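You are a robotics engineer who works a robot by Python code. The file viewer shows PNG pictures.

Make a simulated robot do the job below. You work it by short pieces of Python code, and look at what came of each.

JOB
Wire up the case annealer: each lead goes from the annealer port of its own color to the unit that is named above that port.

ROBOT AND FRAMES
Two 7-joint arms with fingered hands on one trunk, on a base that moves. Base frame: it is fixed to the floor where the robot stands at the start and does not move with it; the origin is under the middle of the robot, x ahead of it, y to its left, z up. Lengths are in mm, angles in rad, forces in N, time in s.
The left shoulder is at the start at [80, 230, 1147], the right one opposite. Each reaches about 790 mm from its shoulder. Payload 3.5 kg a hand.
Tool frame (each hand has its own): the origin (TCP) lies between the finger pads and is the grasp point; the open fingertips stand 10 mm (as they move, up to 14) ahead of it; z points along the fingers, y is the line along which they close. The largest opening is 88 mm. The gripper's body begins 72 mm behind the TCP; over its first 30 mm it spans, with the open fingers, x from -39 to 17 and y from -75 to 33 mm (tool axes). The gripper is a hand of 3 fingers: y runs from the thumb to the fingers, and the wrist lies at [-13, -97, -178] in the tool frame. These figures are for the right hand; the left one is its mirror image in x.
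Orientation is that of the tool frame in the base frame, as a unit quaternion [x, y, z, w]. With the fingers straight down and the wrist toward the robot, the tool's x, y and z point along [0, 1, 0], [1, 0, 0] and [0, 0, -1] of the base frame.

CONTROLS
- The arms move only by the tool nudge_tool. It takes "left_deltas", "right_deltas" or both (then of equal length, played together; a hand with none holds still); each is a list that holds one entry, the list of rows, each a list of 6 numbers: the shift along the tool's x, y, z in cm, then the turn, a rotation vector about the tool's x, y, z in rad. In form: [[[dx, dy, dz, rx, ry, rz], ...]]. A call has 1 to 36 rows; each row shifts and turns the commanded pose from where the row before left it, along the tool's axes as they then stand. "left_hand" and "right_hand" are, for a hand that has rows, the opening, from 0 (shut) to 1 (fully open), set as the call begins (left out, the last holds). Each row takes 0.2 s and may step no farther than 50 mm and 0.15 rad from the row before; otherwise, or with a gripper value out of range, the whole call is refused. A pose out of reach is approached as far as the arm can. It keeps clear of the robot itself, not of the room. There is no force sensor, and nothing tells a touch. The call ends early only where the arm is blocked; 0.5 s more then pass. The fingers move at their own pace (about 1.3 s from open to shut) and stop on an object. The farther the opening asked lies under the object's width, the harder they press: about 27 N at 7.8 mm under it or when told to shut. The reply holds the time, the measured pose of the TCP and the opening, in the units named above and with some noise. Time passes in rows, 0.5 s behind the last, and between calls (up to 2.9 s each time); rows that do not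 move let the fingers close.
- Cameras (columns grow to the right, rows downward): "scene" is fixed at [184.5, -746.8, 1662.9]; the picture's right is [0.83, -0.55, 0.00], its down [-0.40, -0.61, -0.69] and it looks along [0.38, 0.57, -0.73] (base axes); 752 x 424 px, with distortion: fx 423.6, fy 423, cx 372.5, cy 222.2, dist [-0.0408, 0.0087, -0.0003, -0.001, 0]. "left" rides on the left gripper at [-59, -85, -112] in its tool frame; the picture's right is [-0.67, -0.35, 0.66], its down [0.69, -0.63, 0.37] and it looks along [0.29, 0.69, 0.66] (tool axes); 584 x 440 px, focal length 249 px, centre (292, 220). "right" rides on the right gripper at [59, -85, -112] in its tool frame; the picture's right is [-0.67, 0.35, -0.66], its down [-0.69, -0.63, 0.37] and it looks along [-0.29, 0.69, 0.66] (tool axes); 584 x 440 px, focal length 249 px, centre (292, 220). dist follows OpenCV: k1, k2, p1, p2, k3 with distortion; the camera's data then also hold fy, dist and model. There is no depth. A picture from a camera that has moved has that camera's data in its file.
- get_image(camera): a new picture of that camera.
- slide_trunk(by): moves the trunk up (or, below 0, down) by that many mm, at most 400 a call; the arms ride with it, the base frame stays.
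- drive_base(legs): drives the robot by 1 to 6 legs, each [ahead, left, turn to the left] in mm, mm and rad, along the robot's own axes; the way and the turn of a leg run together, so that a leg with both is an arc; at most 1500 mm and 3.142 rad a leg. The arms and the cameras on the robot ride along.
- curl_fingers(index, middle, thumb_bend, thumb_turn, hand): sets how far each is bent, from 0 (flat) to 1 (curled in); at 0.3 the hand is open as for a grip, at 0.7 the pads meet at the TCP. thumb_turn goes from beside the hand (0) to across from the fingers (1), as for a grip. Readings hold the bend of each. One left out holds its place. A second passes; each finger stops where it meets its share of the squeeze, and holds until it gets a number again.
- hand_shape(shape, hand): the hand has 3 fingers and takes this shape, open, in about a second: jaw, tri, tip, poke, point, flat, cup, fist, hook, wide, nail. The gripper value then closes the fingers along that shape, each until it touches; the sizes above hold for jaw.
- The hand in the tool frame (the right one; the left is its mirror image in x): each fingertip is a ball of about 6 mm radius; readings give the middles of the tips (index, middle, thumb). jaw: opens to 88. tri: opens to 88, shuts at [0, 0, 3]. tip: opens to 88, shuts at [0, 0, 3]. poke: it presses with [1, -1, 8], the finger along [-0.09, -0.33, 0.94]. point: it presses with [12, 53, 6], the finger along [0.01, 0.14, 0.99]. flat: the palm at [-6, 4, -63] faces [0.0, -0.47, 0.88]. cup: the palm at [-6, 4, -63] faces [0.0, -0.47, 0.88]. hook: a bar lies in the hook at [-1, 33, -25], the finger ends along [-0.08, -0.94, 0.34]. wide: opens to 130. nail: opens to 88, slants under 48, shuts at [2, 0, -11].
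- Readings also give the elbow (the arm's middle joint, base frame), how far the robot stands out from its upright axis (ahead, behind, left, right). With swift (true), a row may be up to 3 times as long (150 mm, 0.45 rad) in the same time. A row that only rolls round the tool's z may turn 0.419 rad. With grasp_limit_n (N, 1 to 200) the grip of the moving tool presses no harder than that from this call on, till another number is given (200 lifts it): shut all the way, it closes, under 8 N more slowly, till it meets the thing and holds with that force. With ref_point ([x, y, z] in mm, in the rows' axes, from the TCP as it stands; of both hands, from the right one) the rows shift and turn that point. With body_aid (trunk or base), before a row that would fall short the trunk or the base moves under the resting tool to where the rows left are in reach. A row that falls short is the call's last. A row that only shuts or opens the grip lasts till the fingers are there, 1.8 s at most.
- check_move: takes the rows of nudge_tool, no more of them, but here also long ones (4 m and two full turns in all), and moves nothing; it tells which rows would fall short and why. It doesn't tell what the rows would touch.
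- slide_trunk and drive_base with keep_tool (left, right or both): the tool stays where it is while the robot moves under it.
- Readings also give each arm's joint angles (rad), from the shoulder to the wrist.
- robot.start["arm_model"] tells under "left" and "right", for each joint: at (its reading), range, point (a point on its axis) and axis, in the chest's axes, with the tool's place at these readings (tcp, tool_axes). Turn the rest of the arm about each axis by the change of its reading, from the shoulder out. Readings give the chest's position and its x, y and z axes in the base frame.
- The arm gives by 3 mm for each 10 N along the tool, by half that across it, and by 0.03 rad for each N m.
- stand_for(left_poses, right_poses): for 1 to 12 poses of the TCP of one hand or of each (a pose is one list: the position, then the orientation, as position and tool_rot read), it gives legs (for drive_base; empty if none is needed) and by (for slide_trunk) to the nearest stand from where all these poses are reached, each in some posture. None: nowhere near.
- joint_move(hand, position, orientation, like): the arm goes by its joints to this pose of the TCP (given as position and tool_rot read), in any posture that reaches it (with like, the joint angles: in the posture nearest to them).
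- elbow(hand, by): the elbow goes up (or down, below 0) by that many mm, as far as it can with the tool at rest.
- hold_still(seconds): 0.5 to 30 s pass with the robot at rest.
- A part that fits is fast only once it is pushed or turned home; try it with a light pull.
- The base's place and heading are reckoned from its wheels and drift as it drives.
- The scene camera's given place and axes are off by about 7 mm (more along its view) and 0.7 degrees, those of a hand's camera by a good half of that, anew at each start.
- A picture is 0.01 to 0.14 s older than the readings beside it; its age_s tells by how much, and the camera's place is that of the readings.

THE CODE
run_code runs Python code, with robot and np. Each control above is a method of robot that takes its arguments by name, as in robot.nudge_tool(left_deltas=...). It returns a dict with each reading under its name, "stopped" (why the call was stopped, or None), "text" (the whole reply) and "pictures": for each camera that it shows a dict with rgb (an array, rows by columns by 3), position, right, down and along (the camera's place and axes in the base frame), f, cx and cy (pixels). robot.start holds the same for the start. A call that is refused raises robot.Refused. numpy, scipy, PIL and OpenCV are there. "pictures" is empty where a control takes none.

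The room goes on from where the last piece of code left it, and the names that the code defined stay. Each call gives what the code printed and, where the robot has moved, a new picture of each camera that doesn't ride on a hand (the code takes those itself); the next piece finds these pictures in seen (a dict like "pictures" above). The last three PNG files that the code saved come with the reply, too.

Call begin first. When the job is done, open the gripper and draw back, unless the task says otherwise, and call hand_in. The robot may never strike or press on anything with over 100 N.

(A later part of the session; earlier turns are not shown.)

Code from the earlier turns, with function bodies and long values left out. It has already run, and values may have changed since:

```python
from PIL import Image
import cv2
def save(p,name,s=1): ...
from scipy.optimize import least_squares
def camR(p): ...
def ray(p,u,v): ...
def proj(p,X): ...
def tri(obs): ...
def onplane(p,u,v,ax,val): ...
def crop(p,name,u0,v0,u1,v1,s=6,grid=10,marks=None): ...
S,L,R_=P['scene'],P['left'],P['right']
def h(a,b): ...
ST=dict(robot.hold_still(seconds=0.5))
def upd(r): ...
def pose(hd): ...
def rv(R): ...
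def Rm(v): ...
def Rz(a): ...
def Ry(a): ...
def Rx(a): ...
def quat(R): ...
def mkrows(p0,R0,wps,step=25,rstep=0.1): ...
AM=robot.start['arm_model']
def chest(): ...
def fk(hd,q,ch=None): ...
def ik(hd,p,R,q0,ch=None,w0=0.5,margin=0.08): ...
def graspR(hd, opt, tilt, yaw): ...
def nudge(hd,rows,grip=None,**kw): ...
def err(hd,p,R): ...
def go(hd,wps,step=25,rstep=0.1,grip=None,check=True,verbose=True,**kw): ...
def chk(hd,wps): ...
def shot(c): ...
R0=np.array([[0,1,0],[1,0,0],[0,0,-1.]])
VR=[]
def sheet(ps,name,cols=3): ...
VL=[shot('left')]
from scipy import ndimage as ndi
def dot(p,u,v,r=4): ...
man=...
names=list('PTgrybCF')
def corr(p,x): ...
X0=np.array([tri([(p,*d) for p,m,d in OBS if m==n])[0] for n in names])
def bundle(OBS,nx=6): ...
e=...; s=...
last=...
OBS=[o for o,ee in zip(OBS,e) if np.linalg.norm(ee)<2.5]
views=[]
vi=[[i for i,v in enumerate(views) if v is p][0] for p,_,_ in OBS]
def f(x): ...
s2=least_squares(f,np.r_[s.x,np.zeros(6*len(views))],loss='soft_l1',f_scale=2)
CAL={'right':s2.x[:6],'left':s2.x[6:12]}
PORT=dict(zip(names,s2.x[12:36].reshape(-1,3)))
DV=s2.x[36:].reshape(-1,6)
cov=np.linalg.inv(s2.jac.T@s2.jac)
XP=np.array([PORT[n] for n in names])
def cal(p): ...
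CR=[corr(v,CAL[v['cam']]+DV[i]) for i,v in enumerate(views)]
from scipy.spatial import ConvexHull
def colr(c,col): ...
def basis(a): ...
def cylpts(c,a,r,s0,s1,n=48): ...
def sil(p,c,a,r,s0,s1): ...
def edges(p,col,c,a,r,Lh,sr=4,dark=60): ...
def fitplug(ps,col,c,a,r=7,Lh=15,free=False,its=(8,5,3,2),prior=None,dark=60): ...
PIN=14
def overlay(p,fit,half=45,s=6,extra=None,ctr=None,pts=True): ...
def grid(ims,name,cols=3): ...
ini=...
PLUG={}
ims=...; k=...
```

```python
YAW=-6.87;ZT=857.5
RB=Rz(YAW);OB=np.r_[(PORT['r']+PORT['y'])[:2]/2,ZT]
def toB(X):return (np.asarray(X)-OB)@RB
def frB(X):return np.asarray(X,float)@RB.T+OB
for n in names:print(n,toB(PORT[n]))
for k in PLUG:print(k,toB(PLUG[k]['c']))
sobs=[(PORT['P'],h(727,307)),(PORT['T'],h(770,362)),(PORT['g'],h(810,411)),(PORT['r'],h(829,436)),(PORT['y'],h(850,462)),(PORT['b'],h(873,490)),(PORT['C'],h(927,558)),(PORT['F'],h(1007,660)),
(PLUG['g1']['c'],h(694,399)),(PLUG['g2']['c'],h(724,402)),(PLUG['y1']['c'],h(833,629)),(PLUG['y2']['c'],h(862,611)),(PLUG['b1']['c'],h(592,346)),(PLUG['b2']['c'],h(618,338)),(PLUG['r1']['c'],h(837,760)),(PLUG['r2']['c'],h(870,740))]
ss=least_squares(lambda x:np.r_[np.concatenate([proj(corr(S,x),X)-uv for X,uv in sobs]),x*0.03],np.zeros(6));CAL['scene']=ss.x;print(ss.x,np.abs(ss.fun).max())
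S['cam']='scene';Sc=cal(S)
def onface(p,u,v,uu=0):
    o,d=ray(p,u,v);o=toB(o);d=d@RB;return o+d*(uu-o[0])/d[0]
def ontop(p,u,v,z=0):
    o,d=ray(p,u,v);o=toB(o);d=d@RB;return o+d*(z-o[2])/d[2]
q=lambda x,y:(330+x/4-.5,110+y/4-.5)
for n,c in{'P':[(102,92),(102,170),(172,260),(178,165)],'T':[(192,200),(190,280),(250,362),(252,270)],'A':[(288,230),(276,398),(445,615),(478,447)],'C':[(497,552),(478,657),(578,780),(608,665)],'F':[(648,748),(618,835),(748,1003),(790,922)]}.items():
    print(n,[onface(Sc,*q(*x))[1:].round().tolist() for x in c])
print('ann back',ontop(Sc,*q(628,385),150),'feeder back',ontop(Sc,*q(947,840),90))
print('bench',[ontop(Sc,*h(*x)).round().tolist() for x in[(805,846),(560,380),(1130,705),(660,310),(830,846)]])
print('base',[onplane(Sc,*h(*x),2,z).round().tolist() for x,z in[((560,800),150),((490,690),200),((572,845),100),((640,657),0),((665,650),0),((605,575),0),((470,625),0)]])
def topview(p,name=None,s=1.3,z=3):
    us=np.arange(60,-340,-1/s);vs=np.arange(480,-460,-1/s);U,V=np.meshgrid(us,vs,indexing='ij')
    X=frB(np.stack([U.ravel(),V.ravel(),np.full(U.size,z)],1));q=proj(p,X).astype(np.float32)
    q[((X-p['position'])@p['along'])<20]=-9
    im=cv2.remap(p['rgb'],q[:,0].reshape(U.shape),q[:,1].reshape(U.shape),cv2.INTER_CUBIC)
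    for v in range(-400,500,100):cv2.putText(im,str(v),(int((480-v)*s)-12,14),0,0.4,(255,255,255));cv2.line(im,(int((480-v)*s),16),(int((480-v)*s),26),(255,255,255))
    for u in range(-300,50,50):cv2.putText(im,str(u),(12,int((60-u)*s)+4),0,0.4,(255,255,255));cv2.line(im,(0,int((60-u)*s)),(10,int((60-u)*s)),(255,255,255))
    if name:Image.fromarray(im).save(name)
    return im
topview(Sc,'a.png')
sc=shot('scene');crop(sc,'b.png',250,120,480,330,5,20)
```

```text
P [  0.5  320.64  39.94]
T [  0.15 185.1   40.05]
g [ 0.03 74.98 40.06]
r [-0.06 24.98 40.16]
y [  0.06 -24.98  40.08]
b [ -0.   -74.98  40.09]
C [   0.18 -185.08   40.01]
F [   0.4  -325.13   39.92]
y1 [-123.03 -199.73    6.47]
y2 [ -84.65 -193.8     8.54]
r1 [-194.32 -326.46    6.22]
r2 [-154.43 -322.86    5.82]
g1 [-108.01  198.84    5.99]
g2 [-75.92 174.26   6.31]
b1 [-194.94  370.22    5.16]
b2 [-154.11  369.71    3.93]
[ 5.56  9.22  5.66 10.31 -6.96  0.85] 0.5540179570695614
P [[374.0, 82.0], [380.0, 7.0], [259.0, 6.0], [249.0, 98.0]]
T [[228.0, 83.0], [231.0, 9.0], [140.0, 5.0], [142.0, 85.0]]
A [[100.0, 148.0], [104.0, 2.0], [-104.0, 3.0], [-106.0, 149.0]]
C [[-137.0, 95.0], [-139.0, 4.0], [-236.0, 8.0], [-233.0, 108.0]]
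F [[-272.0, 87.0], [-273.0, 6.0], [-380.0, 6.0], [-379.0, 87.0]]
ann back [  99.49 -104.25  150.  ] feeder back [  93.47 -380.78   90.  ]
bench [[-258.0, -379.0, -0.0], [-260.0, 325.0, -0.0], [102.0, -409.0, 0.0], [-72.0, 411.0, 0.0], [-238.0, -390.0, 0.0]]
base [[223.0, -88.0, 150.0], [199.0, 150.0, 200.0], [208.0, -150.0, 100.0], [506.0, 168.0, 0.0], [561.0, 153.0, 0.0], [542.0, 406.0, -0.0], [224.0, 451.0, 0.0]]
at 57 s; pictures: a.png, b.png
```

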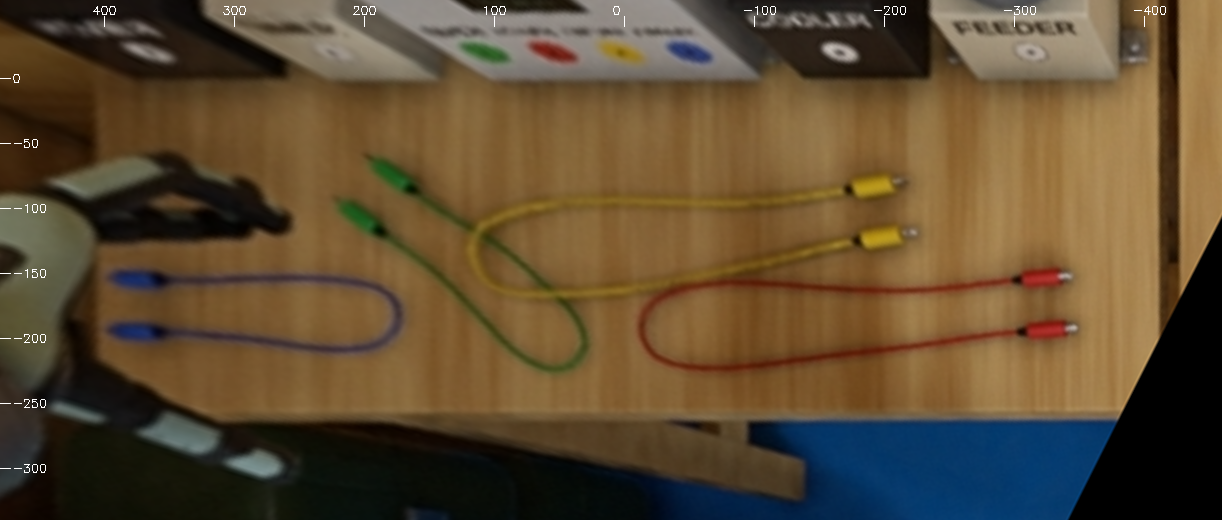

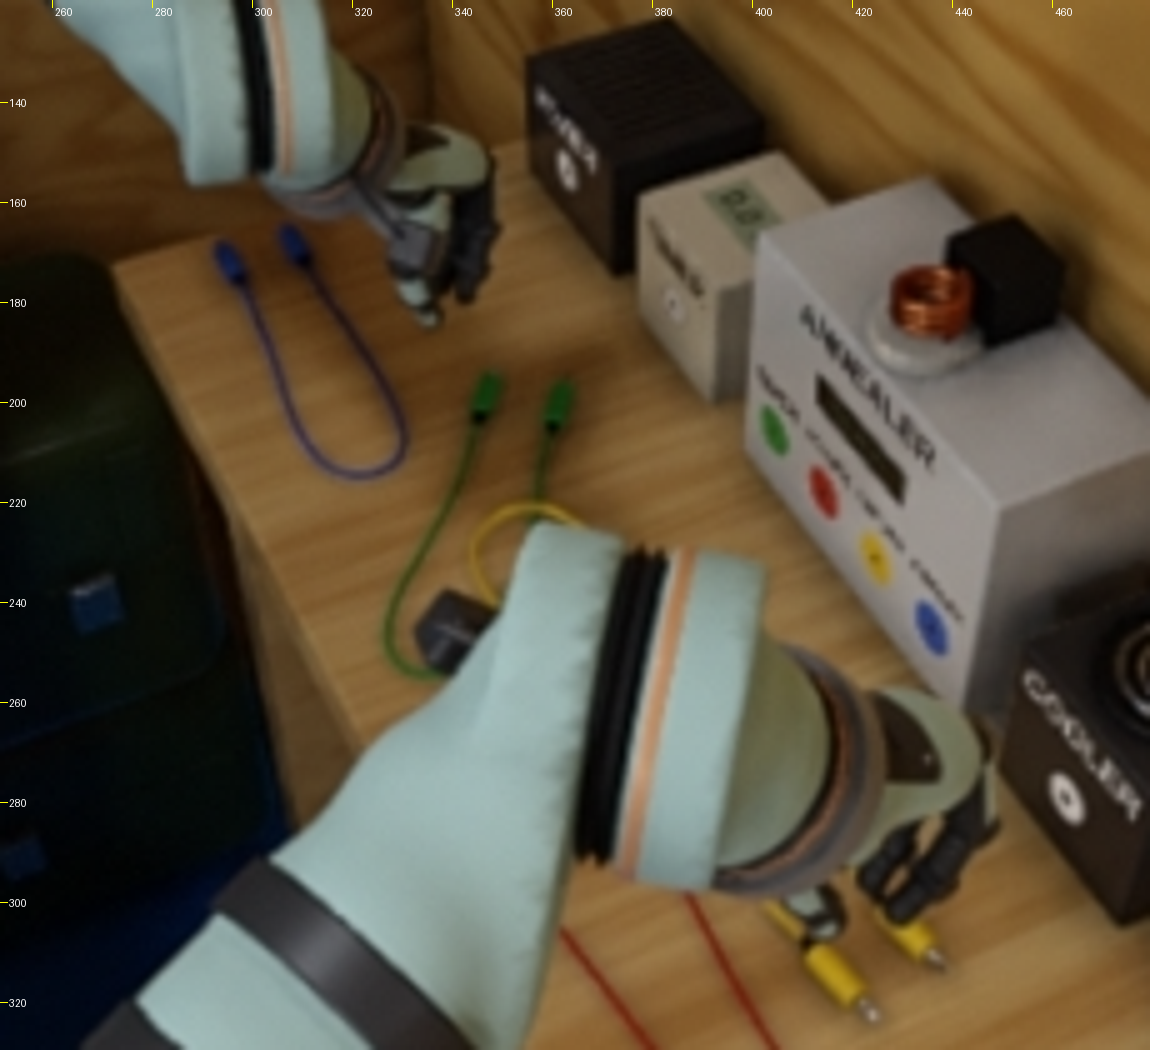

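```python
print('corner',onface(Sc,*h(660,100),115),onface(Sc,*h(670,280),115))
go('left',([480,30,1200],R0));go('right',([450,-400,1200],R0))
c0=chest()
r=upd(robot.slide_trunk(by=-100));print(r['text'])
BOX={'table':([-258,-1400,-60],[115,410,0]),'P':([0,260,0],[100,380,82]),'T':([0,140,0],[100,230,82]),'A':([0,-105,0],[100,105,150]),'coil':([8,-32,0],[100,32,200]),'C':([0,-235,0],[100,-135,102]),'F':([0,-380,0],[100,-270,105]),'wall':([110,-2000,-900],[300,2000,2000])}
def spheres(hd,p,R,q=None,ch=None):
    m=np.array([1 if hd=='right' else -1,1,1]);w=np.array([-13,-97,-178.]);ax=np.array([0,.6,.8])
    L=[('wrist',w,58),('w2',w+45*ax,48),('ring',w+85*ax,36),('palm',[-5,-10,-80],22),('knuckle',[-3,20,-62],21),('thumb',[0,-40,-55],15),('cam',[62,-93,-120],24),('mid',[-10,22,-35],11),('idx',[8,28,-33],10)]
    o=[(n,p+R@(np.array(c)*m),r) for n,c,r in L]
    if q is not None:
        pts=fk(hd,q,ch)[2];e=pts[3];wr=o[0][1]
        o+=[('elbow',e,60)]+[('fore',e+(wr-e)*t,50) for t in(.3,.6,.85)]
    return o
def clear(hd,p,R,q=None,ch=None):
    best=(1e9,'','')
    for n,c,r in spheres(hd,np.array(p,float),R,q,ch):
        b=toB(c)
        for k,(lo,hi) in BOX.items():
            d=np.linalg.norm(np.maximum(np.maximum(np.array(lo)-b,b-np.array(hi)),0))-r
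            if d<best[0]:best=(round(d,1),n,k)
    return best
for opt in 'AB':
    for t in(20,25,30,35,40,45):
        R=graspR('right',opt,t,YAW);print(opt,t,clear('right',frB([-14,-25,40]),R),clear('right',frB([-120,-25,4]),R))
```

```text
corner [115.   837.7  124.69] [ 115.    863.65 -287.93]
left at [ 479.5   31.  1198.6] err [ 0.5 -1.   1.4] [ 0.24 -0.24  0.  ] q [2.299, 0.906, -1.342, 1.745, 2.206, -1.895, 1.965]
right at [ 450.3 -398.3 1201.8] err [-0.3 -1.7 -1.8] [-0.08 -0.08  0.08] q [-0.435, 1.998, 1.173, 1.698, 2.311, -1.698, 0.962]
t: 62.7
left_position: [476.7, 31.7, 1100.1]
left_tool_rot: [0.707, 0.707, -0.002, -0.001]
left_grip_width: 8.3
left_shape: jaw
left_bend: [0.66, 0.66, 0.66, 1.0]
left_fingertips: [[-4.5, 9.7, 3.9], [9.1, 9.0, 3.4], [-0.2, -11.6, 2.8]]
left_joint angles: [2.679, 0.99, -1.518, 1.85, 2.334, -1.826, 1.997]
left_elbow: [314.2, 325.8, 1247.3]
right_position: [447.6, -399.0, 1102.9]
right_tool_rot: [0.708, 0.707, 0.0, 0.0]
right_grip_width: 9.0
right_shape: jaw
right_bend: [0.66, 0.66, 0.66, 1.0]
right_fingertips: [[5.1, 9.3, 2.4], [-8.4, 11.3, 3.6], [-0.3, -11.5, 2.4]]
right_joint angles: [0.206, 1.859, 0.918, 1.813, 2.438, -2.039, 1.187]
right_elbow: [156.2, -520.4, 1098.8]
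trunk travel left (down, up): [-100.0, 355.0]
robot x, y, heading: [-3.1, 2.4, -0.001]
stands out: [521.0, 241.0, 381.0, 590.0]
chest position: [69.5, -2.2, 1011.7]
chest axes: [[0.9466, 0.0004, -0.3223], [0.0, 1.0, 0.001], [0.3223, -0.001, 0.9466]]
A 20 (np.float64(-0.0), 'cam', 'A') (np.float64(22.5), 'mid', 'table')
A 25 (np.float64(2.4), 'cam', 'A') (np.float64(20.5), 'mid', 'table')
A 30 (np.float64(8.1), 'cam', 'A') (np.float64(18.3), 'mid', 'table')
A 35 (np.float64(15.9), 'cam', 'A') (np.float64(15.9), 'mid', 'table')
A 40 (np.float64(19.1), 'idx', 'A') (np.float64(13.4), 'mid', 'table')
A 45 (np.float64(21.7), 'idx', 'A') (np.float64(10.7), 'mid', 'table')
B 20 (np.float64(3.4), 'ring', 'A') (np.float64(22.3), 'idx', 'table')
B 25 (np.float64(8.7), 'mid', 'A') (np.float64(20.5), 'idx', 'table')
B 30 (np.float64(11.8), 'mid', 'A') (np.float64(18.6), 'idx', 'table')
B 35 (np.float64(14.9), 'mid', 'A') (np.float64(16.4), 'idx', 'table')
B 40 (np.float64(17.8), 'mid', 'A') (np.float64(14.1), 'idx', 'table')
B 45 (np.float64(20.7), 'mid', 'A') (np.float64(11.7), 'idx', 'table')
at 63 s; pictures: scene
```

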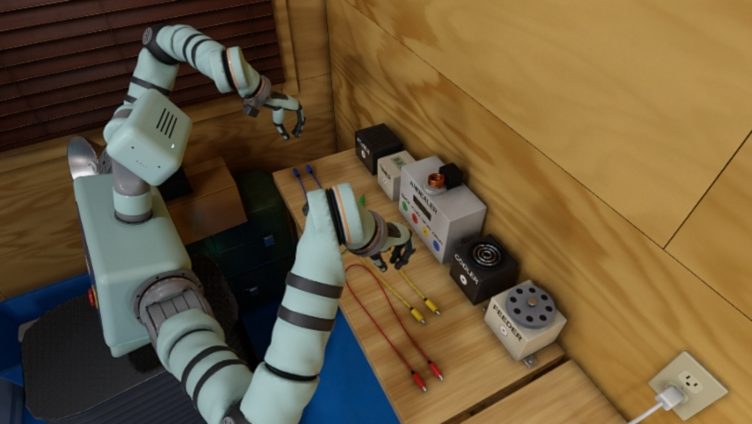

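```python
rng=np.random.default_rng(0)
def margin(hd,q):
    rg=np.array(AM[hd]['range']);return np.minimum(q-rg[:,0],rg[:,1]-q)
def sols(hd,p,R,ch=None,n=14):
    rg=np.array(AM[hd]['range']);out=[]
    for i in range(n):
        q0=np.array(ST[hd+'_joint angles']) if i==0 else rng.uniform(rg[:,0],rg[:,1])
        q,e=ik(hd,p,R,q0,ch,w0=0.05)
        if e<1:out.append((i,q))
    return out
TILT=35
def plugyaw(k):a=PLUG[k]['a'];return np.degrees(np.arctan2(a[1],a[0]))
nrm=RB[:,0]
for hd,k,n in[('right','y1','F'),('right','y2','y'),('right','r2','r'),('right','r1','P'),('left','g2','g'),('left','g1','T'),('left','b2','C'),('left','b1','b')]:
    for nm,p,R in((k,PLUG[k]['c'],graspR(hd,'B',TILT,plugyaw(k))),(n,PORT[n]-14*nrm,graspR(hd,'B',TILT,YAW))):
        q,e=ik(hd,p,R,ST[hd+'_joint angles'],w0=0.05)
        print(hd,nm,q,round(e,1),clear(hd,p,R,q),'elbow',fk(hd,q)[2][3].round(), robot.stand_for(**{hd+'_poses':[list(p)+quat(R)]})['text'].replace('\n',' '))
```

```text
right y1 [-0.42  2.25  0.56  2.13  1.28 -1.26  1.36] 0.0 (np.float64(18.9), 'idx', 'table') elbow [ 226. -471. 1154.] legs: [] by: 0.0
right F [ 1.02  1.18  0.2   0.91  2.22 -2.01 -1.23] 0.0 (np.float64(14.5), 'mid', 'F') elbow [ 288. -486.  947.] legs: [[75.0, -75.0, 0.0]] by: 0.0
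right y2 [-0.47  2.44  0.54  1.95  1.35 -1.15  1.37] 0.0 (np.float64(21.0), 'idx', 'table') elbow [ 260. -433. 1172.] legs: [] by: 0.0
right y [-0.94  2.47  1.14  1.48  2.66 -0.58 -1.36] 0.0 (np.float64(14.8), 'mid', 'A') elbow [ 299. -432. 1120.] legs: [] by: 0.0
right r2 [ 0.05  1.48  0.39  2.13  1.26 -1.68  0.88] 0.0 (np.float64(18.3), 'idx', 'table') elbow [ 131. -542.  976.] legs: [] by: 0.0
right r [-1.07  2.49  1.36  1.56  2.27 -0.53 -1.03] 14.5 (np.float64(14.9), 'mid', 'A') elbow [ 307. -431. 1104.] legs: [] by: 0.0
right r1 [-0.03  1.28  0.57  2.26  1.29 -1.86  0.82] 0.0 (np.float64(18.7), 'idx', 'table') elbow [ 100. -535.  927.] legs: [] by: 0.0
right P [ 1.86  0.41 -1.13  1.09  1.5  -1.02 -0.25] 0.0 (np.float64(14.4), 'mid', 'P') elbow [ 432. -213. 1017.] legs: [[75.0, 75.0, 0.0]] by: 0.0
left g2 [ 2.15  0.58 -1.69  1.64  1.33 -1.37  1.2 ] 0.0 (np.float64(18.8), 'idx', 'table') elbow [ 421.  236. 1104.] legs: [] by: 0.0
left g [ 1.96  0.44 -1.33  1.1   1.84 -0.84 -0.58] 0.0 (np.float64(14.9), 'mid', 'A') elbow [ 431.  208. 1045.] legs: [[75.0, 0.0, 0.0]] by: 0.0
left g1 [ 2.1   0.69 -1.62  1.84  1.31 -1.5   1.29] 0.0 (np.float64(18.4), 'idx', 'table') elbow [ 421.  271. 1097.] legs: [] by: 0.0
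left T [ 1.93  0.75 -1.4   1.32  1.99 -0.78 -0.74] 0.0 (np.float64(14.7), 'mid', 'T') elbow [ 422.  301. 1059.] legs: [] by: -100.0
left b2 [ 2.16  0.98 -1.79  2.05  1.6  -1.88  1.85] 0.0 (np.float64(16.4), 'idx', 'table') elbow [ 389.  351. 1123.] legs: [] by: 0.0
left C [ 2.18 -0.32 -1.57  0.24  2.14 -0.56 -0.8 ] 69.7 (np.float64(14.7), 'mid', 'C') elbow [ 328.    2. 1027.] legs: [[150.0, -150.0, 0.0]] by: 0.0
left b1 [ 2.18  1.02 -1.79  2.21  1.66 -1.98  1.99] 0.0 (np.float64(17.6), 'idx', 'table') elbow [ 381.  360. 1130.] legs: [] by: 0.0
left b [ 2.15 -0.21 -1.41  0.2   2.21 -0.83 -0.93] 11.5 (np.float64(14.9), 'mid', 'A') elbow [ 351.   25. 1035.] legs: [[150.0, -75.0, 0.0]] by: 0.0
at 63 s; pictures: scene
```

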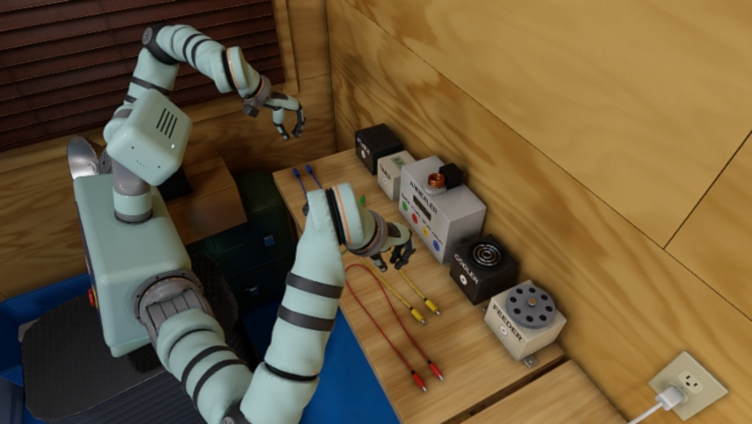

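```python
R_['cam']='right'
for uv in[(130,425),(105,438),(150,438),(140,420),(175,370),(2,362)]:
    print(uv,[onplane(cal(R_),*uv,2,z).round().tolist() for z in(0,200,400)])
w=([330,-480,1100],Rz(-20)@Ry(35)@R0)
print(chk('right',w)['text'])
go('right',w);p=shot('right');save(p,'a.png',2)
def floorview(p,name,z=0,s=0.5):
    xs=np.arange(800,-700,-1/s);ys=np.arange(700,-1300,-1/s);U,V=np.meshgrid(xs,ys,indexing='ij')
    X=np.stack([U.ravel(),V.ravel(),np.full(U.size,z)],1);q=proj(p,X).astype(np.float32)
    q[((X-p['position'])@p['along'])<20]=-9
    im=cv2.remap(p['rgb'],q[:,0].reshape(U.shape),q[:,1].reshape(U.shape),cv2.INTER_CUBIC)
    for v in range(-1200,700,200):cv2.putText(im,str(v),(int((700-v)*s)-12,14),0,0.4,(255,255,255))
    for u in range(-600,800,200):cv2.putText(im,str(u),(2,int((800-u)*s)+4),0,0.4,(255,255,255))
    Image.fromarray(im).save(name)
floorview(cal(p),'b.png')
```

```text
(130, 425) [[225.0, -662.0, 0.0], [232.0, -601.0, 200.0], [239.0, -540.0, 400.0]]
(105, 438) [[165.0, -610.0, 0.0], [181.0, -557.0, 200.0], [197.0, -504.0, 400.0]]
(150, 438) [[220.0, -761.0, 0.0], [228.0, -686.0, 200.0], [236.0, -610.0, 400.0]]
(140, 420) [[251.0, -685.0, 0.0], [254.0, -620.0, 200.0], [257.0, -556.0, 400.0]]
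(175, 370) [[446.0, -693.0, 0.0], [421.0, -628.0, 200.0], [395.0, -562.0, 400.0]]
(2, 362) [[213.0, -173.0, 0.0], [222.0, -185.0, 200.0], [231.0, -197.0, 400.0]]
right hand would fall short: row 3, 4, 5, 6 (row 3: joint 5 at its end (1 is at the shoulder); short by 7.0 mm and 0.035 rad; another posture of the arm reaches the last pose; with body_aid the robot looks for a place from which the rows are in reach)
right fingertips at the last pose, as now bent (base frame): [[340.0, -477.0, 1089.0], [335.0, -490.0, 1088.0], [322.0, -476.0, 1102.0]]
right at [ 384.8 -444.6 1098.3] err [-54.8 -35.4   1.7] [ 2.58 15.25 -8.32] q [-0.888, 1.855, 1.951, 1.656, 2.878, -2.576, 1.587]
at 66 s; pictures: scene, a.png, b.png
```

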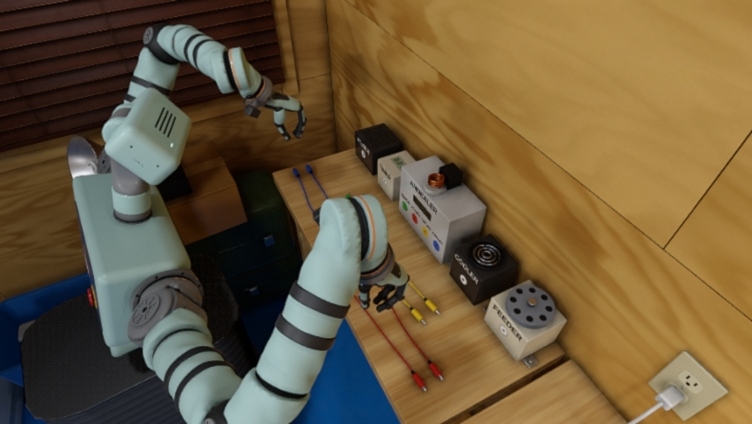

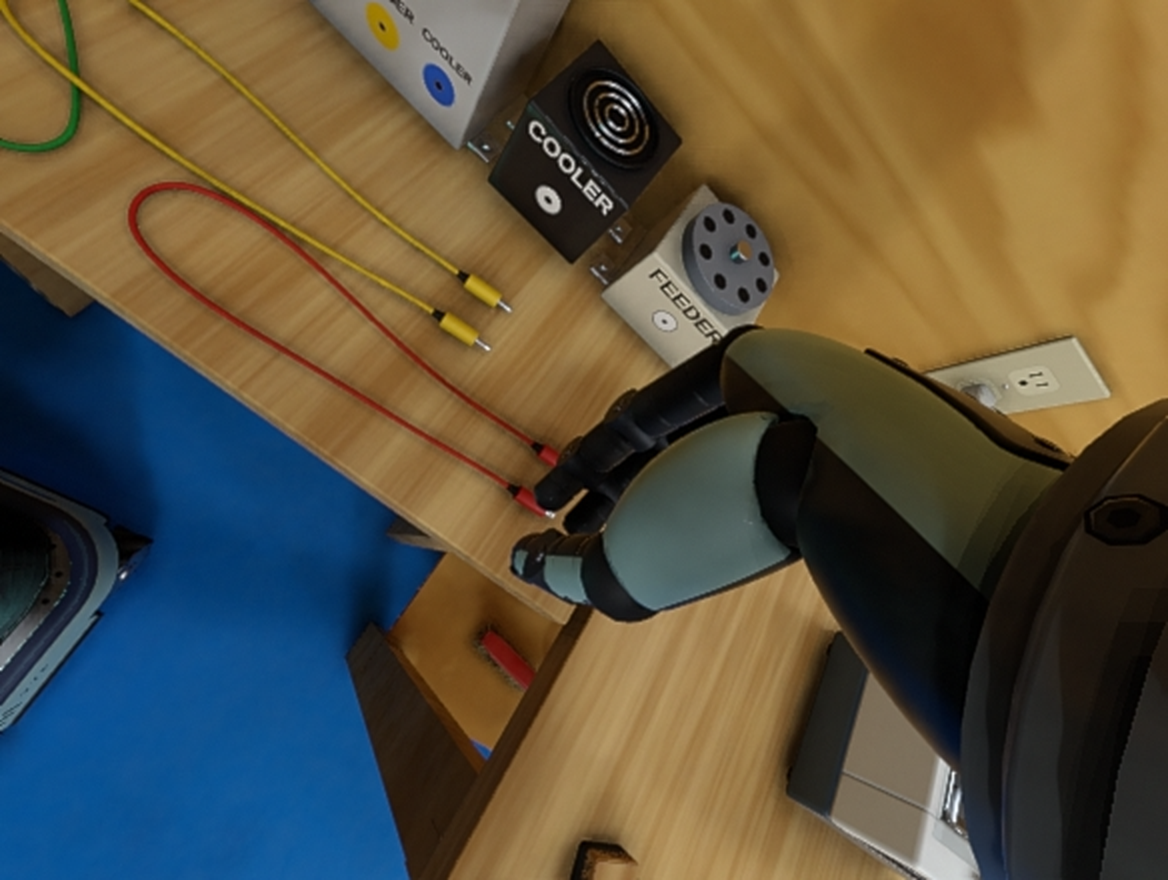

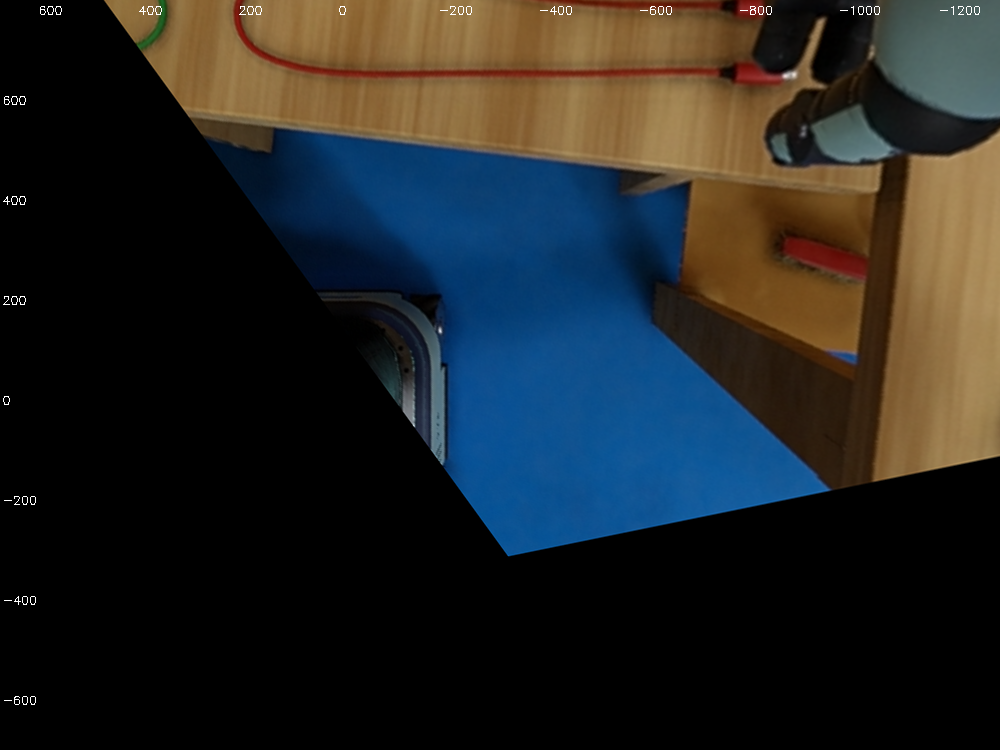

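```python
pc=cal(p);Rc=cal(R_)
print('dev top corner',*[toB(x) if i==0 else x for i,x in enumerate(tri([(pc,*h(834,633)),(Rc,*h(727,806))]))])
for z in(0,20,50):
  print(z,'obj',ontop(pc,*h(585,842),z),ontop(pc,*h(635,865),z),'dev',ontop(pc,*h(834,633),z),ontop(pc,*h(788,793),z),'edge',ontop(pc,*h(590,610),z),ontop(pc,*h(452,878),z),'| scene edge',ontop(Sc,*h(1143,720),z),ontop(Sc,*h(945,846),z))
crop(VR[7],'a.png',380,170,584,440,4,20);crop(VR[3],'b.png',340,280,584,440,4,20)
```

```text
dev top corner [-107.82 -676.36   22.77] [[0.8, 0.0], [-0.6, 0.0]]
0 obj [-375.26 -516.63    0.  ] [-372.6  -570.17    0.  ] dev [ -96.55 -704.35    0.  ] [-261.25 -711.46    0.  ] edge [-234.23 -423.72   -0.  ] [-428.45 -430.31   -0.  ] | scene edge [ 101.57 -427.74    0.  ] [-146.05 -436.64   -0.  ]
20 obj [-371.16 -500.26   20.  ] [-368.64 -550.92   20.  ] dev [-107.45 -677.89   20.  ] [-263.28 -684.61   20.  ] edge [-237.71 -412.35   20.  ] [-421.49 -418.59   20.  ] | scene edge [  88.46 -431.87   20.  ] [-152.92 -440.55   20.  ]
50 obj [-365.01 -475.71   50.  ] [-362.7  -522.05   50.  ] dev [-123.78 -638.18   50.  ] [-266.33 -644.33   50.  ] edge [-242.94 -395.29   50.  ] [-411.04 -401.     50.  ] | scene edge [  68.8  -438.08   50.  ] [-163.24 -446.42   50.  ]
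at 66 s; pictures: a.png, b.png
```

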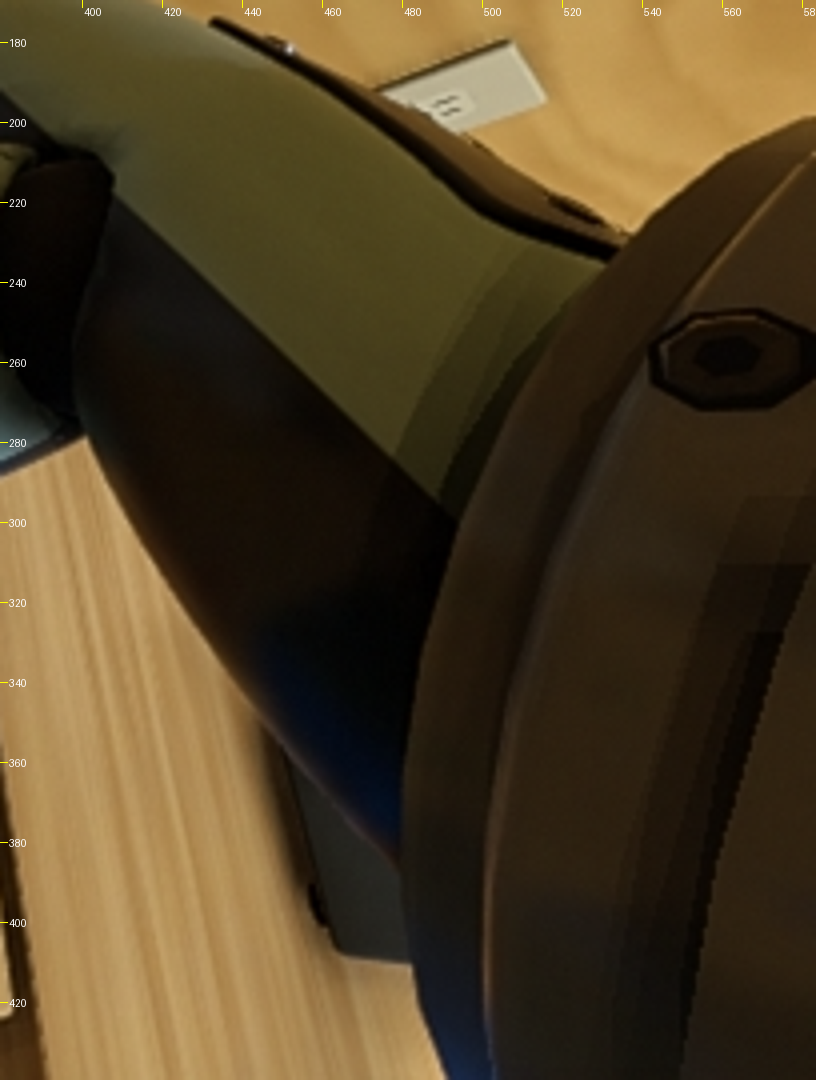

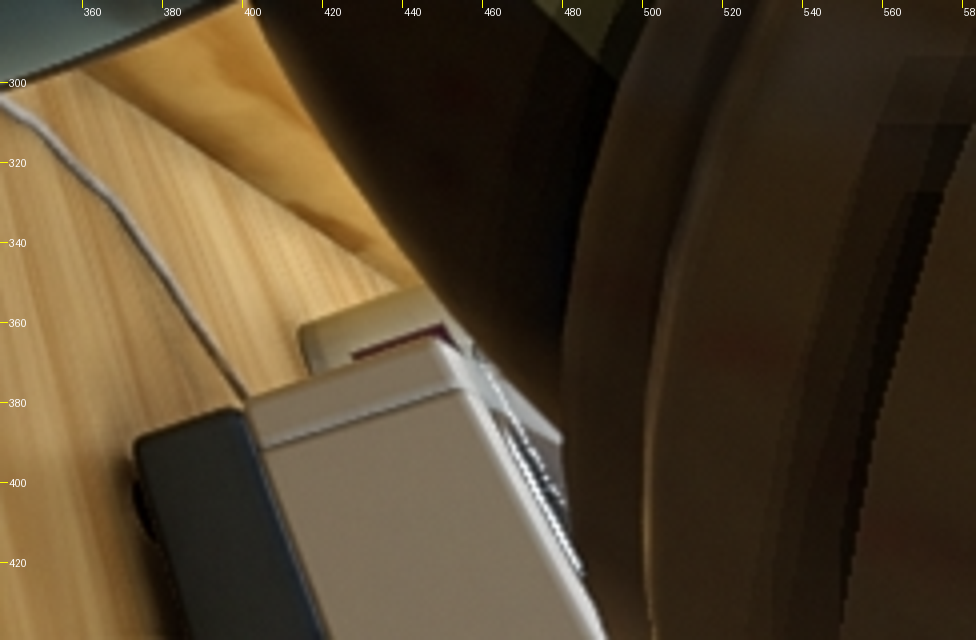

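```python
BOX.update({'table2':([-530,-1400,-900],[115,-415,3]),'dev':([-280,-1000,0],[115,-660,230]),'obj':([-530,-620,0],[-360,-495,50])})
go('right',([470,-400,1080],Ry(-10)@R0))
r=upd(robot.drive_base(legs=[[60,-120,0]]));print(r['text'])
def reloc(ps,use=None,verbose=True,r=3):
    # rigid shift of the bench (3 shifts + yaw) from port dots
    ob=[]
    for p in ps:
        for n in (use or names):
            if (PORT[n]-p['position'])@p['along']<30:continue
            uv=proj(p,PORT[n]);d=dot(p,*uv,r) if 0<uv[0]<584 and 0<uv[1]<440 else None
            if d is None:continue
            ring=proj(p,PORT[n]+7.5*(np.outer(np.cos(np.arange(8)*np.pi/4),RB[:,1])+np.outer(np.sin(np.arange(8)*np.pi/4),RB[:,2])))+(np.array(d)-uv)
            if ring.min()<0 or ring[:,0].max()>583 or ring[:,1].max()>439:continue
            c=p['rgb'][ring[:,1].round().astype(int),ring[:,0].round().astype(int)].astype(float)
            ok=(colr(c,n)>0.8).all() if n in'gryb' else ((c.min(1)>70)&(c.min(1)/c.max(1)>0.7)).all()
            if ok:ob.append((p,n,np.array(d)))
    if verbose:print([(p['cam'][0],n,(d-proj(p,PORT[n])).round(1).tolist()) for p,n,d in ob])
    return ob
def refit(ob,apply=True):
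    global PORT,OB,RB,YAW,ZT,nrm
    T=lambda x,X:OB+x[:3]+Rz(x[3]/5)@(X-OB)
    s=least_squares(lambda x:np.r_[np.concatenate([proj(p,T(x,PORT[n]))-d for p,n,d in ob]),x*[.03,.03,.3,.03]],np.zeros(4),loss='soft_l1',f_scale=.4)
    x=s.x;print('shift',x[:3],'yaw',x[3]/5,'res',np.abs(s.fun[:-4]).mean().round(2),np.abs(s.fun[:-4]).max().round(2))
    if apply:
        global Sc
        for k in PLUG:PLUG[k]['c']=T(x,PLUG[k]['c']);PLUG[k]['a']=Rz(x[3]/5)@PLUG[k]['a']
        Sc=dict(Sc);Sc['position']=T(x,Sc['position'])
        for k in('right','down','along'):Sc[k]=Rz(x[3]/5)@Sc[k]
        PORT={n:T(x,X) for n,X in PORT.items()};OB=OB+x[:3];YAW+=x[3]/5;RB=Rz(YAW);ZT=OB[2];nrm=RB[:,0]
pl,pr=cal(shot('left')),cal(shot('right'))
ob=reloc([pl,pr]);refit(ob,False);sheet([pl,pr],'a.png',2)
```

```text
right at [ 469.2 -399.4 1081.4] err [ 0.8 -0.6 -1.4] [ 0.42  0.14 -0.21] q [-0.738, 1.773, 1.698, 1.946, 2.117, -1.599, 1.0]
t: 69.4
left_position: [539.8, -85.0, 1099.6]
left_tool_rot: [0.705, 0.709, -0.003, -0.002]
left_grip_width: 8.3
left_shape: jaw
left_bend: [0.66, 0.66, 0.66, 1.0]
left_fingertips: [[-4.5, 9.7, 3.9], [9.1, 9.0, 3.4], [-0.2, -11.6, 2.8]]
left_joint angles: [2.667, 0.99, -1.52, 1.854, 2.325, -1.819, 1.995]
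left_elbow: [374.4, 206.5, 1246.4]
right_position: [529.5, -517.1, 1080.8]
right_tool_rot: [0.701, 0.708, 0.06, 0.064]
right_grip_width: 9.0
right_shape: jaw
right_bend: [0.66, 0.66, 0.66, 1.0]
right_fingertips: [[5.1, 9.3, 2.4], [-8.4, 11.3, 3.6], [-0.3, -11.5, 2.4]]
right_joint angles: [-0.738, 1.773, 1.7, 1.948, 2.119, -1.6, 1.004]
right_elbow: [181.9, -644.6, 1097.1]
trunk travel left (down, up): [-104.0, 351.0]
robot x, y, heading: [60.2, -120.3, 0.003]
stands out: [523.0, 261.0, 381.0, 598.0]
chest position: [128.3, -120.6, 1012.9]
chest axes: [[0.9472, 0.0044, -0.3205], [-0.0044, 1.0, 0.0009], [0.3205, 0.0006, 0.9473]]
[('l', 'P', [-2.5, 3.6]), ('l', 'g', [-0.8, 1.8]), ('l', 'r', [-1.0, 1.9]), ('l', 'y', [-1.1, 1.9]), ('l', 'b', [-1.1, 2.0]), ('r', 'y', [-1.6, -2.9]), ('r', 'b', [-1.3, -2.7]), ('r', 'C', [-1.0, -2.5]), ('r', 'F', [-0.6, -2.2])]
shift [-1.38  2.74  0.96] yaw 0.5971107990726119 res 0.5 1.76
at 69 s; pictures: scene, a.png
```

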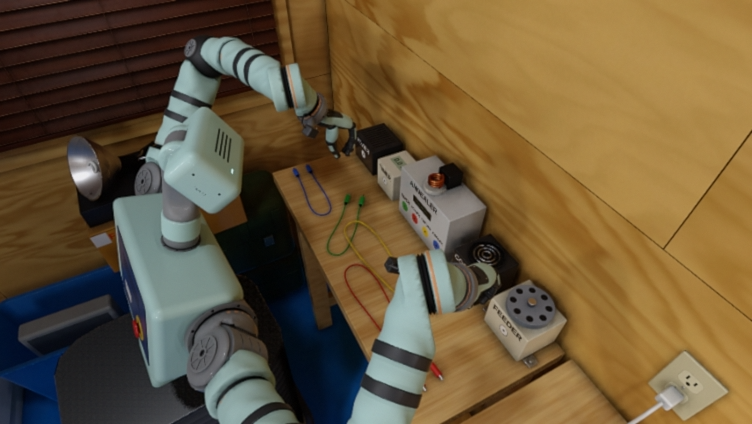

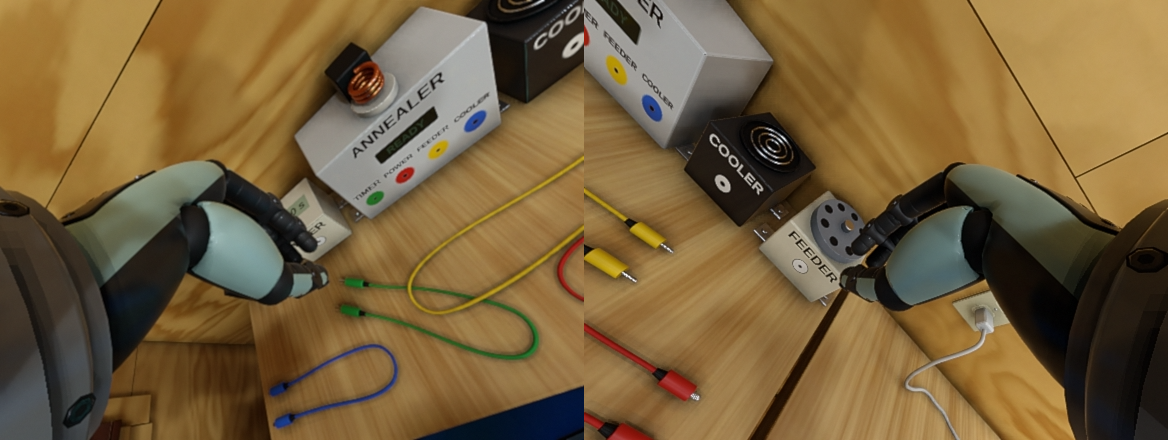

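```python
HP=np.array([(250,298),(250,258),(263,232),(300,195),(365,155),(440,165),(584,190),(584,440),(475,440),(395,292),(310,322)],np.float32)
def inhand(p,uv):
    u=uv[0] if p['cam']=='right' else 584-uv[0]
    return cv2.pointPolygonTest(HP,(float(u),float(uv[1])),True)>-5
_reloc=reloc
def reloc(ps,use=None,verbose=True,r=3):
    ob=[o for o in _reloc(ps,use,False,r) if not inhand(o[0],o[2])]
    if verbose:print([(p['cam'][0],n,(d-proj(p,PORT[n])).round(1).tolist()) for p,n,d in ob])
    return ob
def safe(hd,wps,minc=8):
    if isinstance(wps,tuple):wps=[wps]
    p0,Ra=pose(hd);q=np.array(ST[hd+'_joint angles']);worst=(1e9,)
    for p1,R1 in wps:
        p1=np.array(p1,float);w=rv(Ra.T@R1);n=max(1,int(max(np.linalg.norm(p1-p0)/30,np.linalg.norm(w)/.15)))
        for t in np.arange(1,n+1)/n:
            p=p0+(p1-p0)*t;R=Ra@Rm(w*t);q,e=ik(hd,p,R,q,w0=0.3,margin=0.03);worst=min(worst,clear(hd,p,R,q))
        p0,Ra=p1,R1
    t=chk(hd,wps)['text'].split('\n')[0]
    ok='every row' in t and worst[0]>minc
    if not ok:print('NOT SAFE',hd,worst,t)
    return ok
def sgo(hd,wps,minc=8,**kw):
    if not safe(hd,wps,minc):raise RuntimeError('unsafe')
    r=go(hd,wps,**kw);print('   clear',clear(hd,*pose(hd),ST[hd+'_joint angles']),'elbow',toB(ST[hd+'_elbow']).round())
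    return r
def settle(hd,p,R,tol=0.35,rtol=0.25,n=5,verbose=True):
    for i in range(n):
        e,w=err(hd,p,R)
        if np.linalg.norm(e)<tol and np.linalg.norm(w)<rtol:break
        go(hd,(p,R),verbose=False,step=10)
        if verbose>1:print('  ',*err(hd,p,R))
    if verbose:print('settled',i,*err(hd,p,R))
def tips(hd):return np.array(ST[hd+'_fingertips'])
upd(robot.hand_shape(shape='tip',hand='right'))
Rg=graspR('right','B',TILT,plugyaw('y1'))
sgo('right',(PLUG['y1']['c']+[0,0,90],Rg),grip=26/88)
pr2=cal(shot('right'))
sgo('left',([560,-130,1030],Rz(-25)@Ry(-20)@R0));pl2=cal(shot('left'))
ob=reloc([pl,pr,pl2,pr2]);refit(ob,True);print(tips('right'),ST['right_grip_width'])
sheet([pl2,pr2],'a.png',2)
```

```text
right at [ 528.6 -399.3  957.6] err [ 0.18  1.22 -3.63] [-0.   -0.    0.06] q [-0.826, 2.292, 1.508, 2.311, 1.888, -2.07, 1.702]
   clear (np.float64(92.8), 'idx', 'C') elbow [-315. -403.  285.]
left at [ 558.8 -130.9 1030.5] err [ 1.2  0.9 -0.5] [-0.04 -0.04  0.13] q [2.332, 1.03, -1.368, 2.196, 1.543, -1.44, 1.864]
   clear (np.float64(114.6), 'idx', 'coil') elbow [-309.  414.  320.]
[('l', 'g', [-0.8, 1.8]), ('l', 'r', [-1.0, 1.9]), ('l', 'y', [-1.1, 1.9]), ('l', 'b', [-1.1, 2.0]), ('r', 'y', [-1.6, -2.9]), ('r', 'b', [-1.3, -2.7]), ('r', 'C', [-1.0, -2.5]), ('r', 'F', [-0.6, -2.2]), ('l', 'T', [-1.0, 0.4]), ('l', 'g', [-1.2, 0.4]), ('l', 'r', [-1.3, 0.3]), ('l', 'y', [-1.4, 0.2]), ('l', 'b', [-1.5, 0.2]), ('l', 'C', [-1.8, 0.4]), ('r', 'b', [2.2, -0.4]), ('r', 'C', [1.7, -0.7])]
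shift [-0.75  1.77  1.96] yaw 0.3020907120246142 res 0.55 2.52
[[ -0.2  19.2   3.3]
 [ -8.5  -2.9 -38.6]
 [ -0.1 -19.8   2.1]] 25.2
at 74 s; pictures: scene, a.png
```

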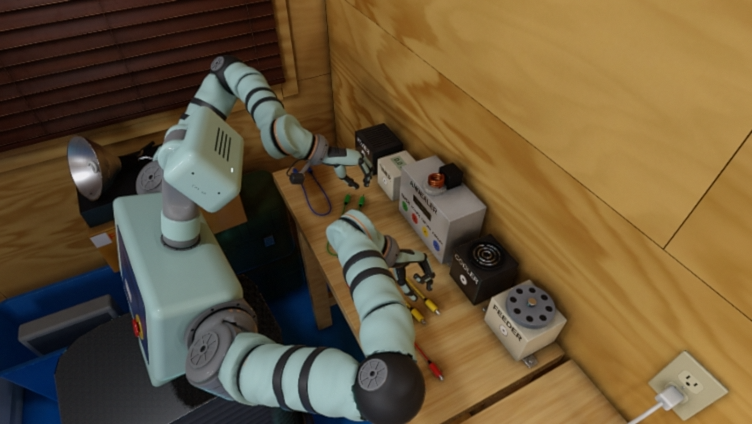

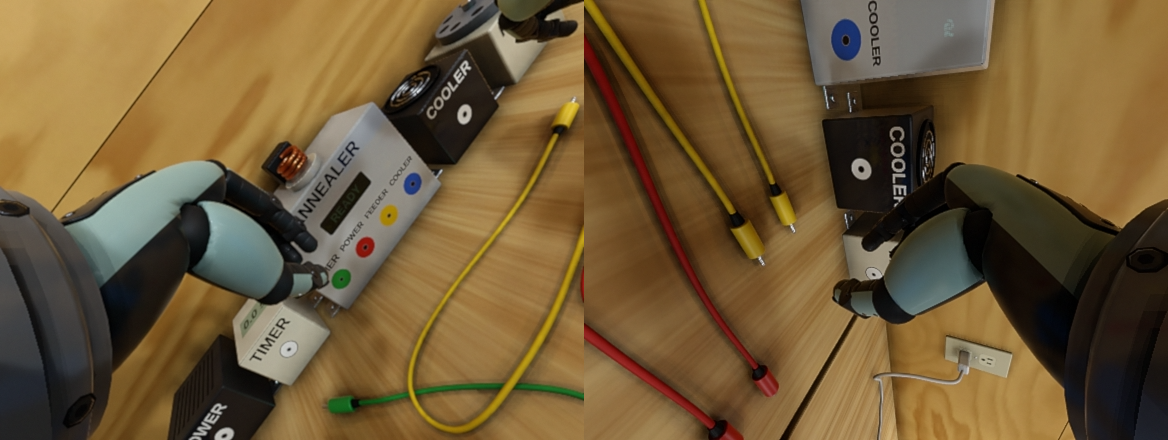

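```python
for i in range(3):
    upd(robot.hold_still(seconds=1.0))
    a,b=cal(shot('left')),cal(shot('right'));print(a['position'],b['position'],b['along'].round(4).tolist(),pose('right')[0],ST['robot x, y, heading'],ST['chest position'])
    reloc([a,b])
print(pl2['position'],pr2['position'],pr2['along'].round(4).tolist())
reloc([pl,pr]);reloc([pl2,pr2])
for k in('y1','y2','r2'):
    F=fitplug([b],k[0],PLUG[k]['c'],PLUG[k]['a'],6.2,13.4,its=(5,3,2),prior=lambda c,a:np.r_[(c[2]-ZT-6.2)*3,a[2]*60]);print(k,F['c'],F['a'],PLUG[k]['c'],F['res'])
```

```text
[ 429.39 -130.47 1103.44] [ 438.03 -299.28 1016.11] [0.7426, -0.5531, -0.3778] [ 530.  -398.3  956.7] [60.1, -120.2, 0.003] [129.7, -120.2, 1012.4]
[('l', 'T', [0.7, -0.8]), ('l', 'g', [0.6, -0.3]), ('l', 'r', [0.5, -0.2]), ('l', 'y', [0.4, 0.0]), ('l', 'b', [0.4, 0.2]), ('l', 'C', [0.4, 0.6]), ('r', 'b', [-0.3, -0.4]), ('r', 'C', [-0.6, 0.2])]
[ 429.39 -130.46 1103.44] [ 438.03 -299.28 1016.11] [0.7426, -0.553, -0.3778] [ 529.9 -398.3  956.7] [60.1, -120.2, 0.003] [129.7, -120.2, 1012.4]
[('l', 'T', [0.7, -0.9]), ('l', 'g', [0.6, -0.4]), ('l', 'r', [0.4, -0.1]), ('l', 'y', [0.4, 0.0]), ('l', 'b', [0.4, 0.2]), ('l', 'C', [0.3, 0.7]), ('r', 'b', [-0.3, -0.4]), ('r', 'C', [-0.5, 0.2])]
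[ 429.39 -130.46 1103.44] [ 438.03 -299.28 1016.11] [0.7426, -0.5531, -0.3777] [ 529.9 -398.3  956.7] [60.1, -120.2, 0.003] [129.7, -120.2, 1012.4]
[('l', 'T', [0.7, -0.8]), ('l', 'g', [0.6, -0.3]), ('l', 'r', [0.5, -0.1]), ('l', 'y', [0.4, 0.0]), ('l', 'b', [0.4, 0.3]), ('l', 'C', [0.3, 0.7]), ('r', 'b', [-0.3, -0.4]), ('r', 'C', [-0.6, 0.2])]
[ 429.81 -129.38 1103.73] [ 437.53 -300.67 1016.42] [0.7437, -0.553, -0.3757]
[('l', 'g', [0.3, 1.0]), ('l', 'r', [0.1, 1.3]), ('l', 'y', [0.1, 1.5]), ('l', 'b', [0.2, 1.8]), ('l', 'C', [-0.0, 2.7]), ('r', 'y', [0.2, -0.2]), ('r', 'b', [-0.0, -0.3]), ('r', 'C', [-0.6, -0.6]), ('r', 'F', [-0.9, -0.4])]
[('l', 'T', [0.5, -1.2]), ('l', 'g', [0.1, -0.5]), ('l', 'r', [-0.0, -0.3]), ('l', 'y', [-0.1, -0.1]), ('l', 'b', [-0.2, 0.1]), ('l', 'C', [-0.2, 0.4]), ('r', 'b', [0.7, 0.8]), ('r', 'C', [0.2, 0.8])]
y1 [ 528.84 -397.23  865.66] [ 0.03 -1.   -0.  ] [ 529.01 -397.07  865.93] 0.13971340797655074
y2 [ 568.65 -395.57  865.66] [ 0.03 -1.   -0.  ] [ 567.81 -395.57  868.  ] 0.10356600433317453
r2 [ 482.8  -514.68  865.66] [-0.03 -1.    0.  ] [ 483.74 -515.8   865.28] 0.07477803729383936
at 77 s; pictures: scene
```

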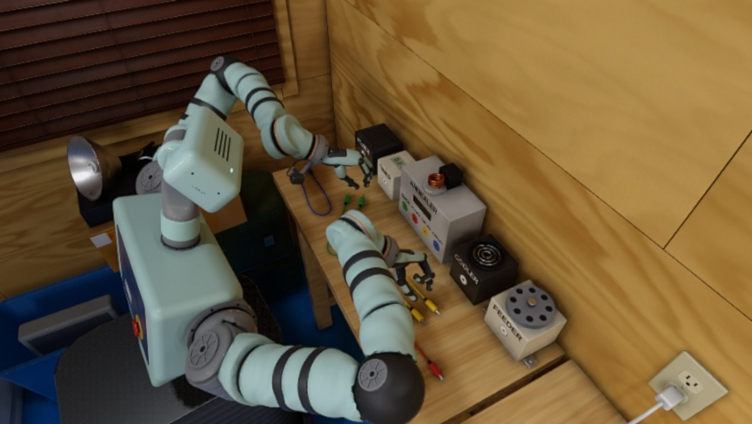

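```python
print('img shift',cv2.phaseCorrelate(pr2['rgb'][:,:240].mean(2),b['rgb'][:,:240].mean(2)))
PR,PL=6.2,13.4
def tipsW(hd):
    p,R=pose(hd);return p+tips(hd)@R.T
def draw_balls(p,ctr,balls,half=50,s=6,fit=None,extra=None):
    from PIL import ImageDraw
    u,v=proj(p,ctr);u0,v0=int(u)-half,int(v)-half
    if fit is not None:im=Image.fromarray(overlay(p,fit,half,s,extra,ctr))
    else:im=Image.fromarray(p['rgb']).crop((u0,v0,u0+2*half,v0+2*half)).resize((2*half*s,2*half*s),Image.BICUBIC)
    d=ImageDraw.Draw(im)
    for c in balls:
        _,a,b=basis(c-p['position']);t=np.linspace(0,6.284,24)
        q=(proj(p,c+6*(np.outer(np.cos(t),a)+np.outer(np.sin(t),b)))-[u0,v0]+.5)*s;d.line([tuple(x) for x in q],fill=(255,255,0))
    return np.array(im)
def tablefit(ps,k,c=None,a=None,w=3,its=(6,4,3,2)):
    return fitplug(ps,k[0],PLUG[k]['c'] if c is None else c,PLUG[k]['a'] if a is None else a,PR,PL,its=its,prior=lambda c,a:np.r_[(c[2]-ZT-6.2)*w,a[2]*60],dark=45)
F=tablefit([b],'y1');PLUG['y1'].update(F)
Rg=graspR('right','B',TILT,plugyaw('y1'));G=np.array([0,0,2.7])
tp=F['c']-Rg@G
sgo('right',(tp+[0,0,25],Rg),step=15);settle('right',tp+[0,0,25],Rg,verbose=2)
b2=cal(shot('right'));F=tablefit([b2],'y1');print(F['c'],F['a'],F['res'],F['n']);F2=tablefit([b,b2],'y1',w=0.01);print(F2['c'],F2['a'],F2['res'])
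reloc([b2])
grid([draw_balls(b2,F['c'],tipsW('right')[[0,2]],70,7,F)],'a.png',1)
```

```text
img shift ((-0.3419951140187152, 1.0683761992853533), 0.9548715075302122)
right at [ 527.6 -396.9  893.7] err [ 1.07  1.35 -0.79] [-0.28  0.13 -0.07] q [-0.89, 2.377, 1.311, 2.351, 1.682, -1.965, 1.873]
   clear (np.float64(46.9), 'idx', 'table') elbow [-298. -391.  279.]
   [-1.83 -0.35  1.01] [ 0.33  0.19 -0.17]
   [ 1.47 -1.25  1.11] [ 0.05 -0.26  0.31]
   [-1.23  1.45  0.91] [-0.11  0.15  0.01]
   [ 0.97 -1.25 -1.39] [0.05 0.16 0.01]
   [0.67 0.15 2.01] [-0.28 -0.34  0.08]
settled 4 [0.67 0.15 2.01] [-0.28 -0.34  0.08]
[ 528.51 -398.96  865.64] [ 0.05 -1.   -0.  ] 0.08499823800960371 [50]
[ 528.92 -397.8   865.27] [ 0.03 -1.    0.  ] 0.21352165209669494
[('r', 'b', [0.1, 1.7])]
at 83 s; pictures: scene, a.png
```

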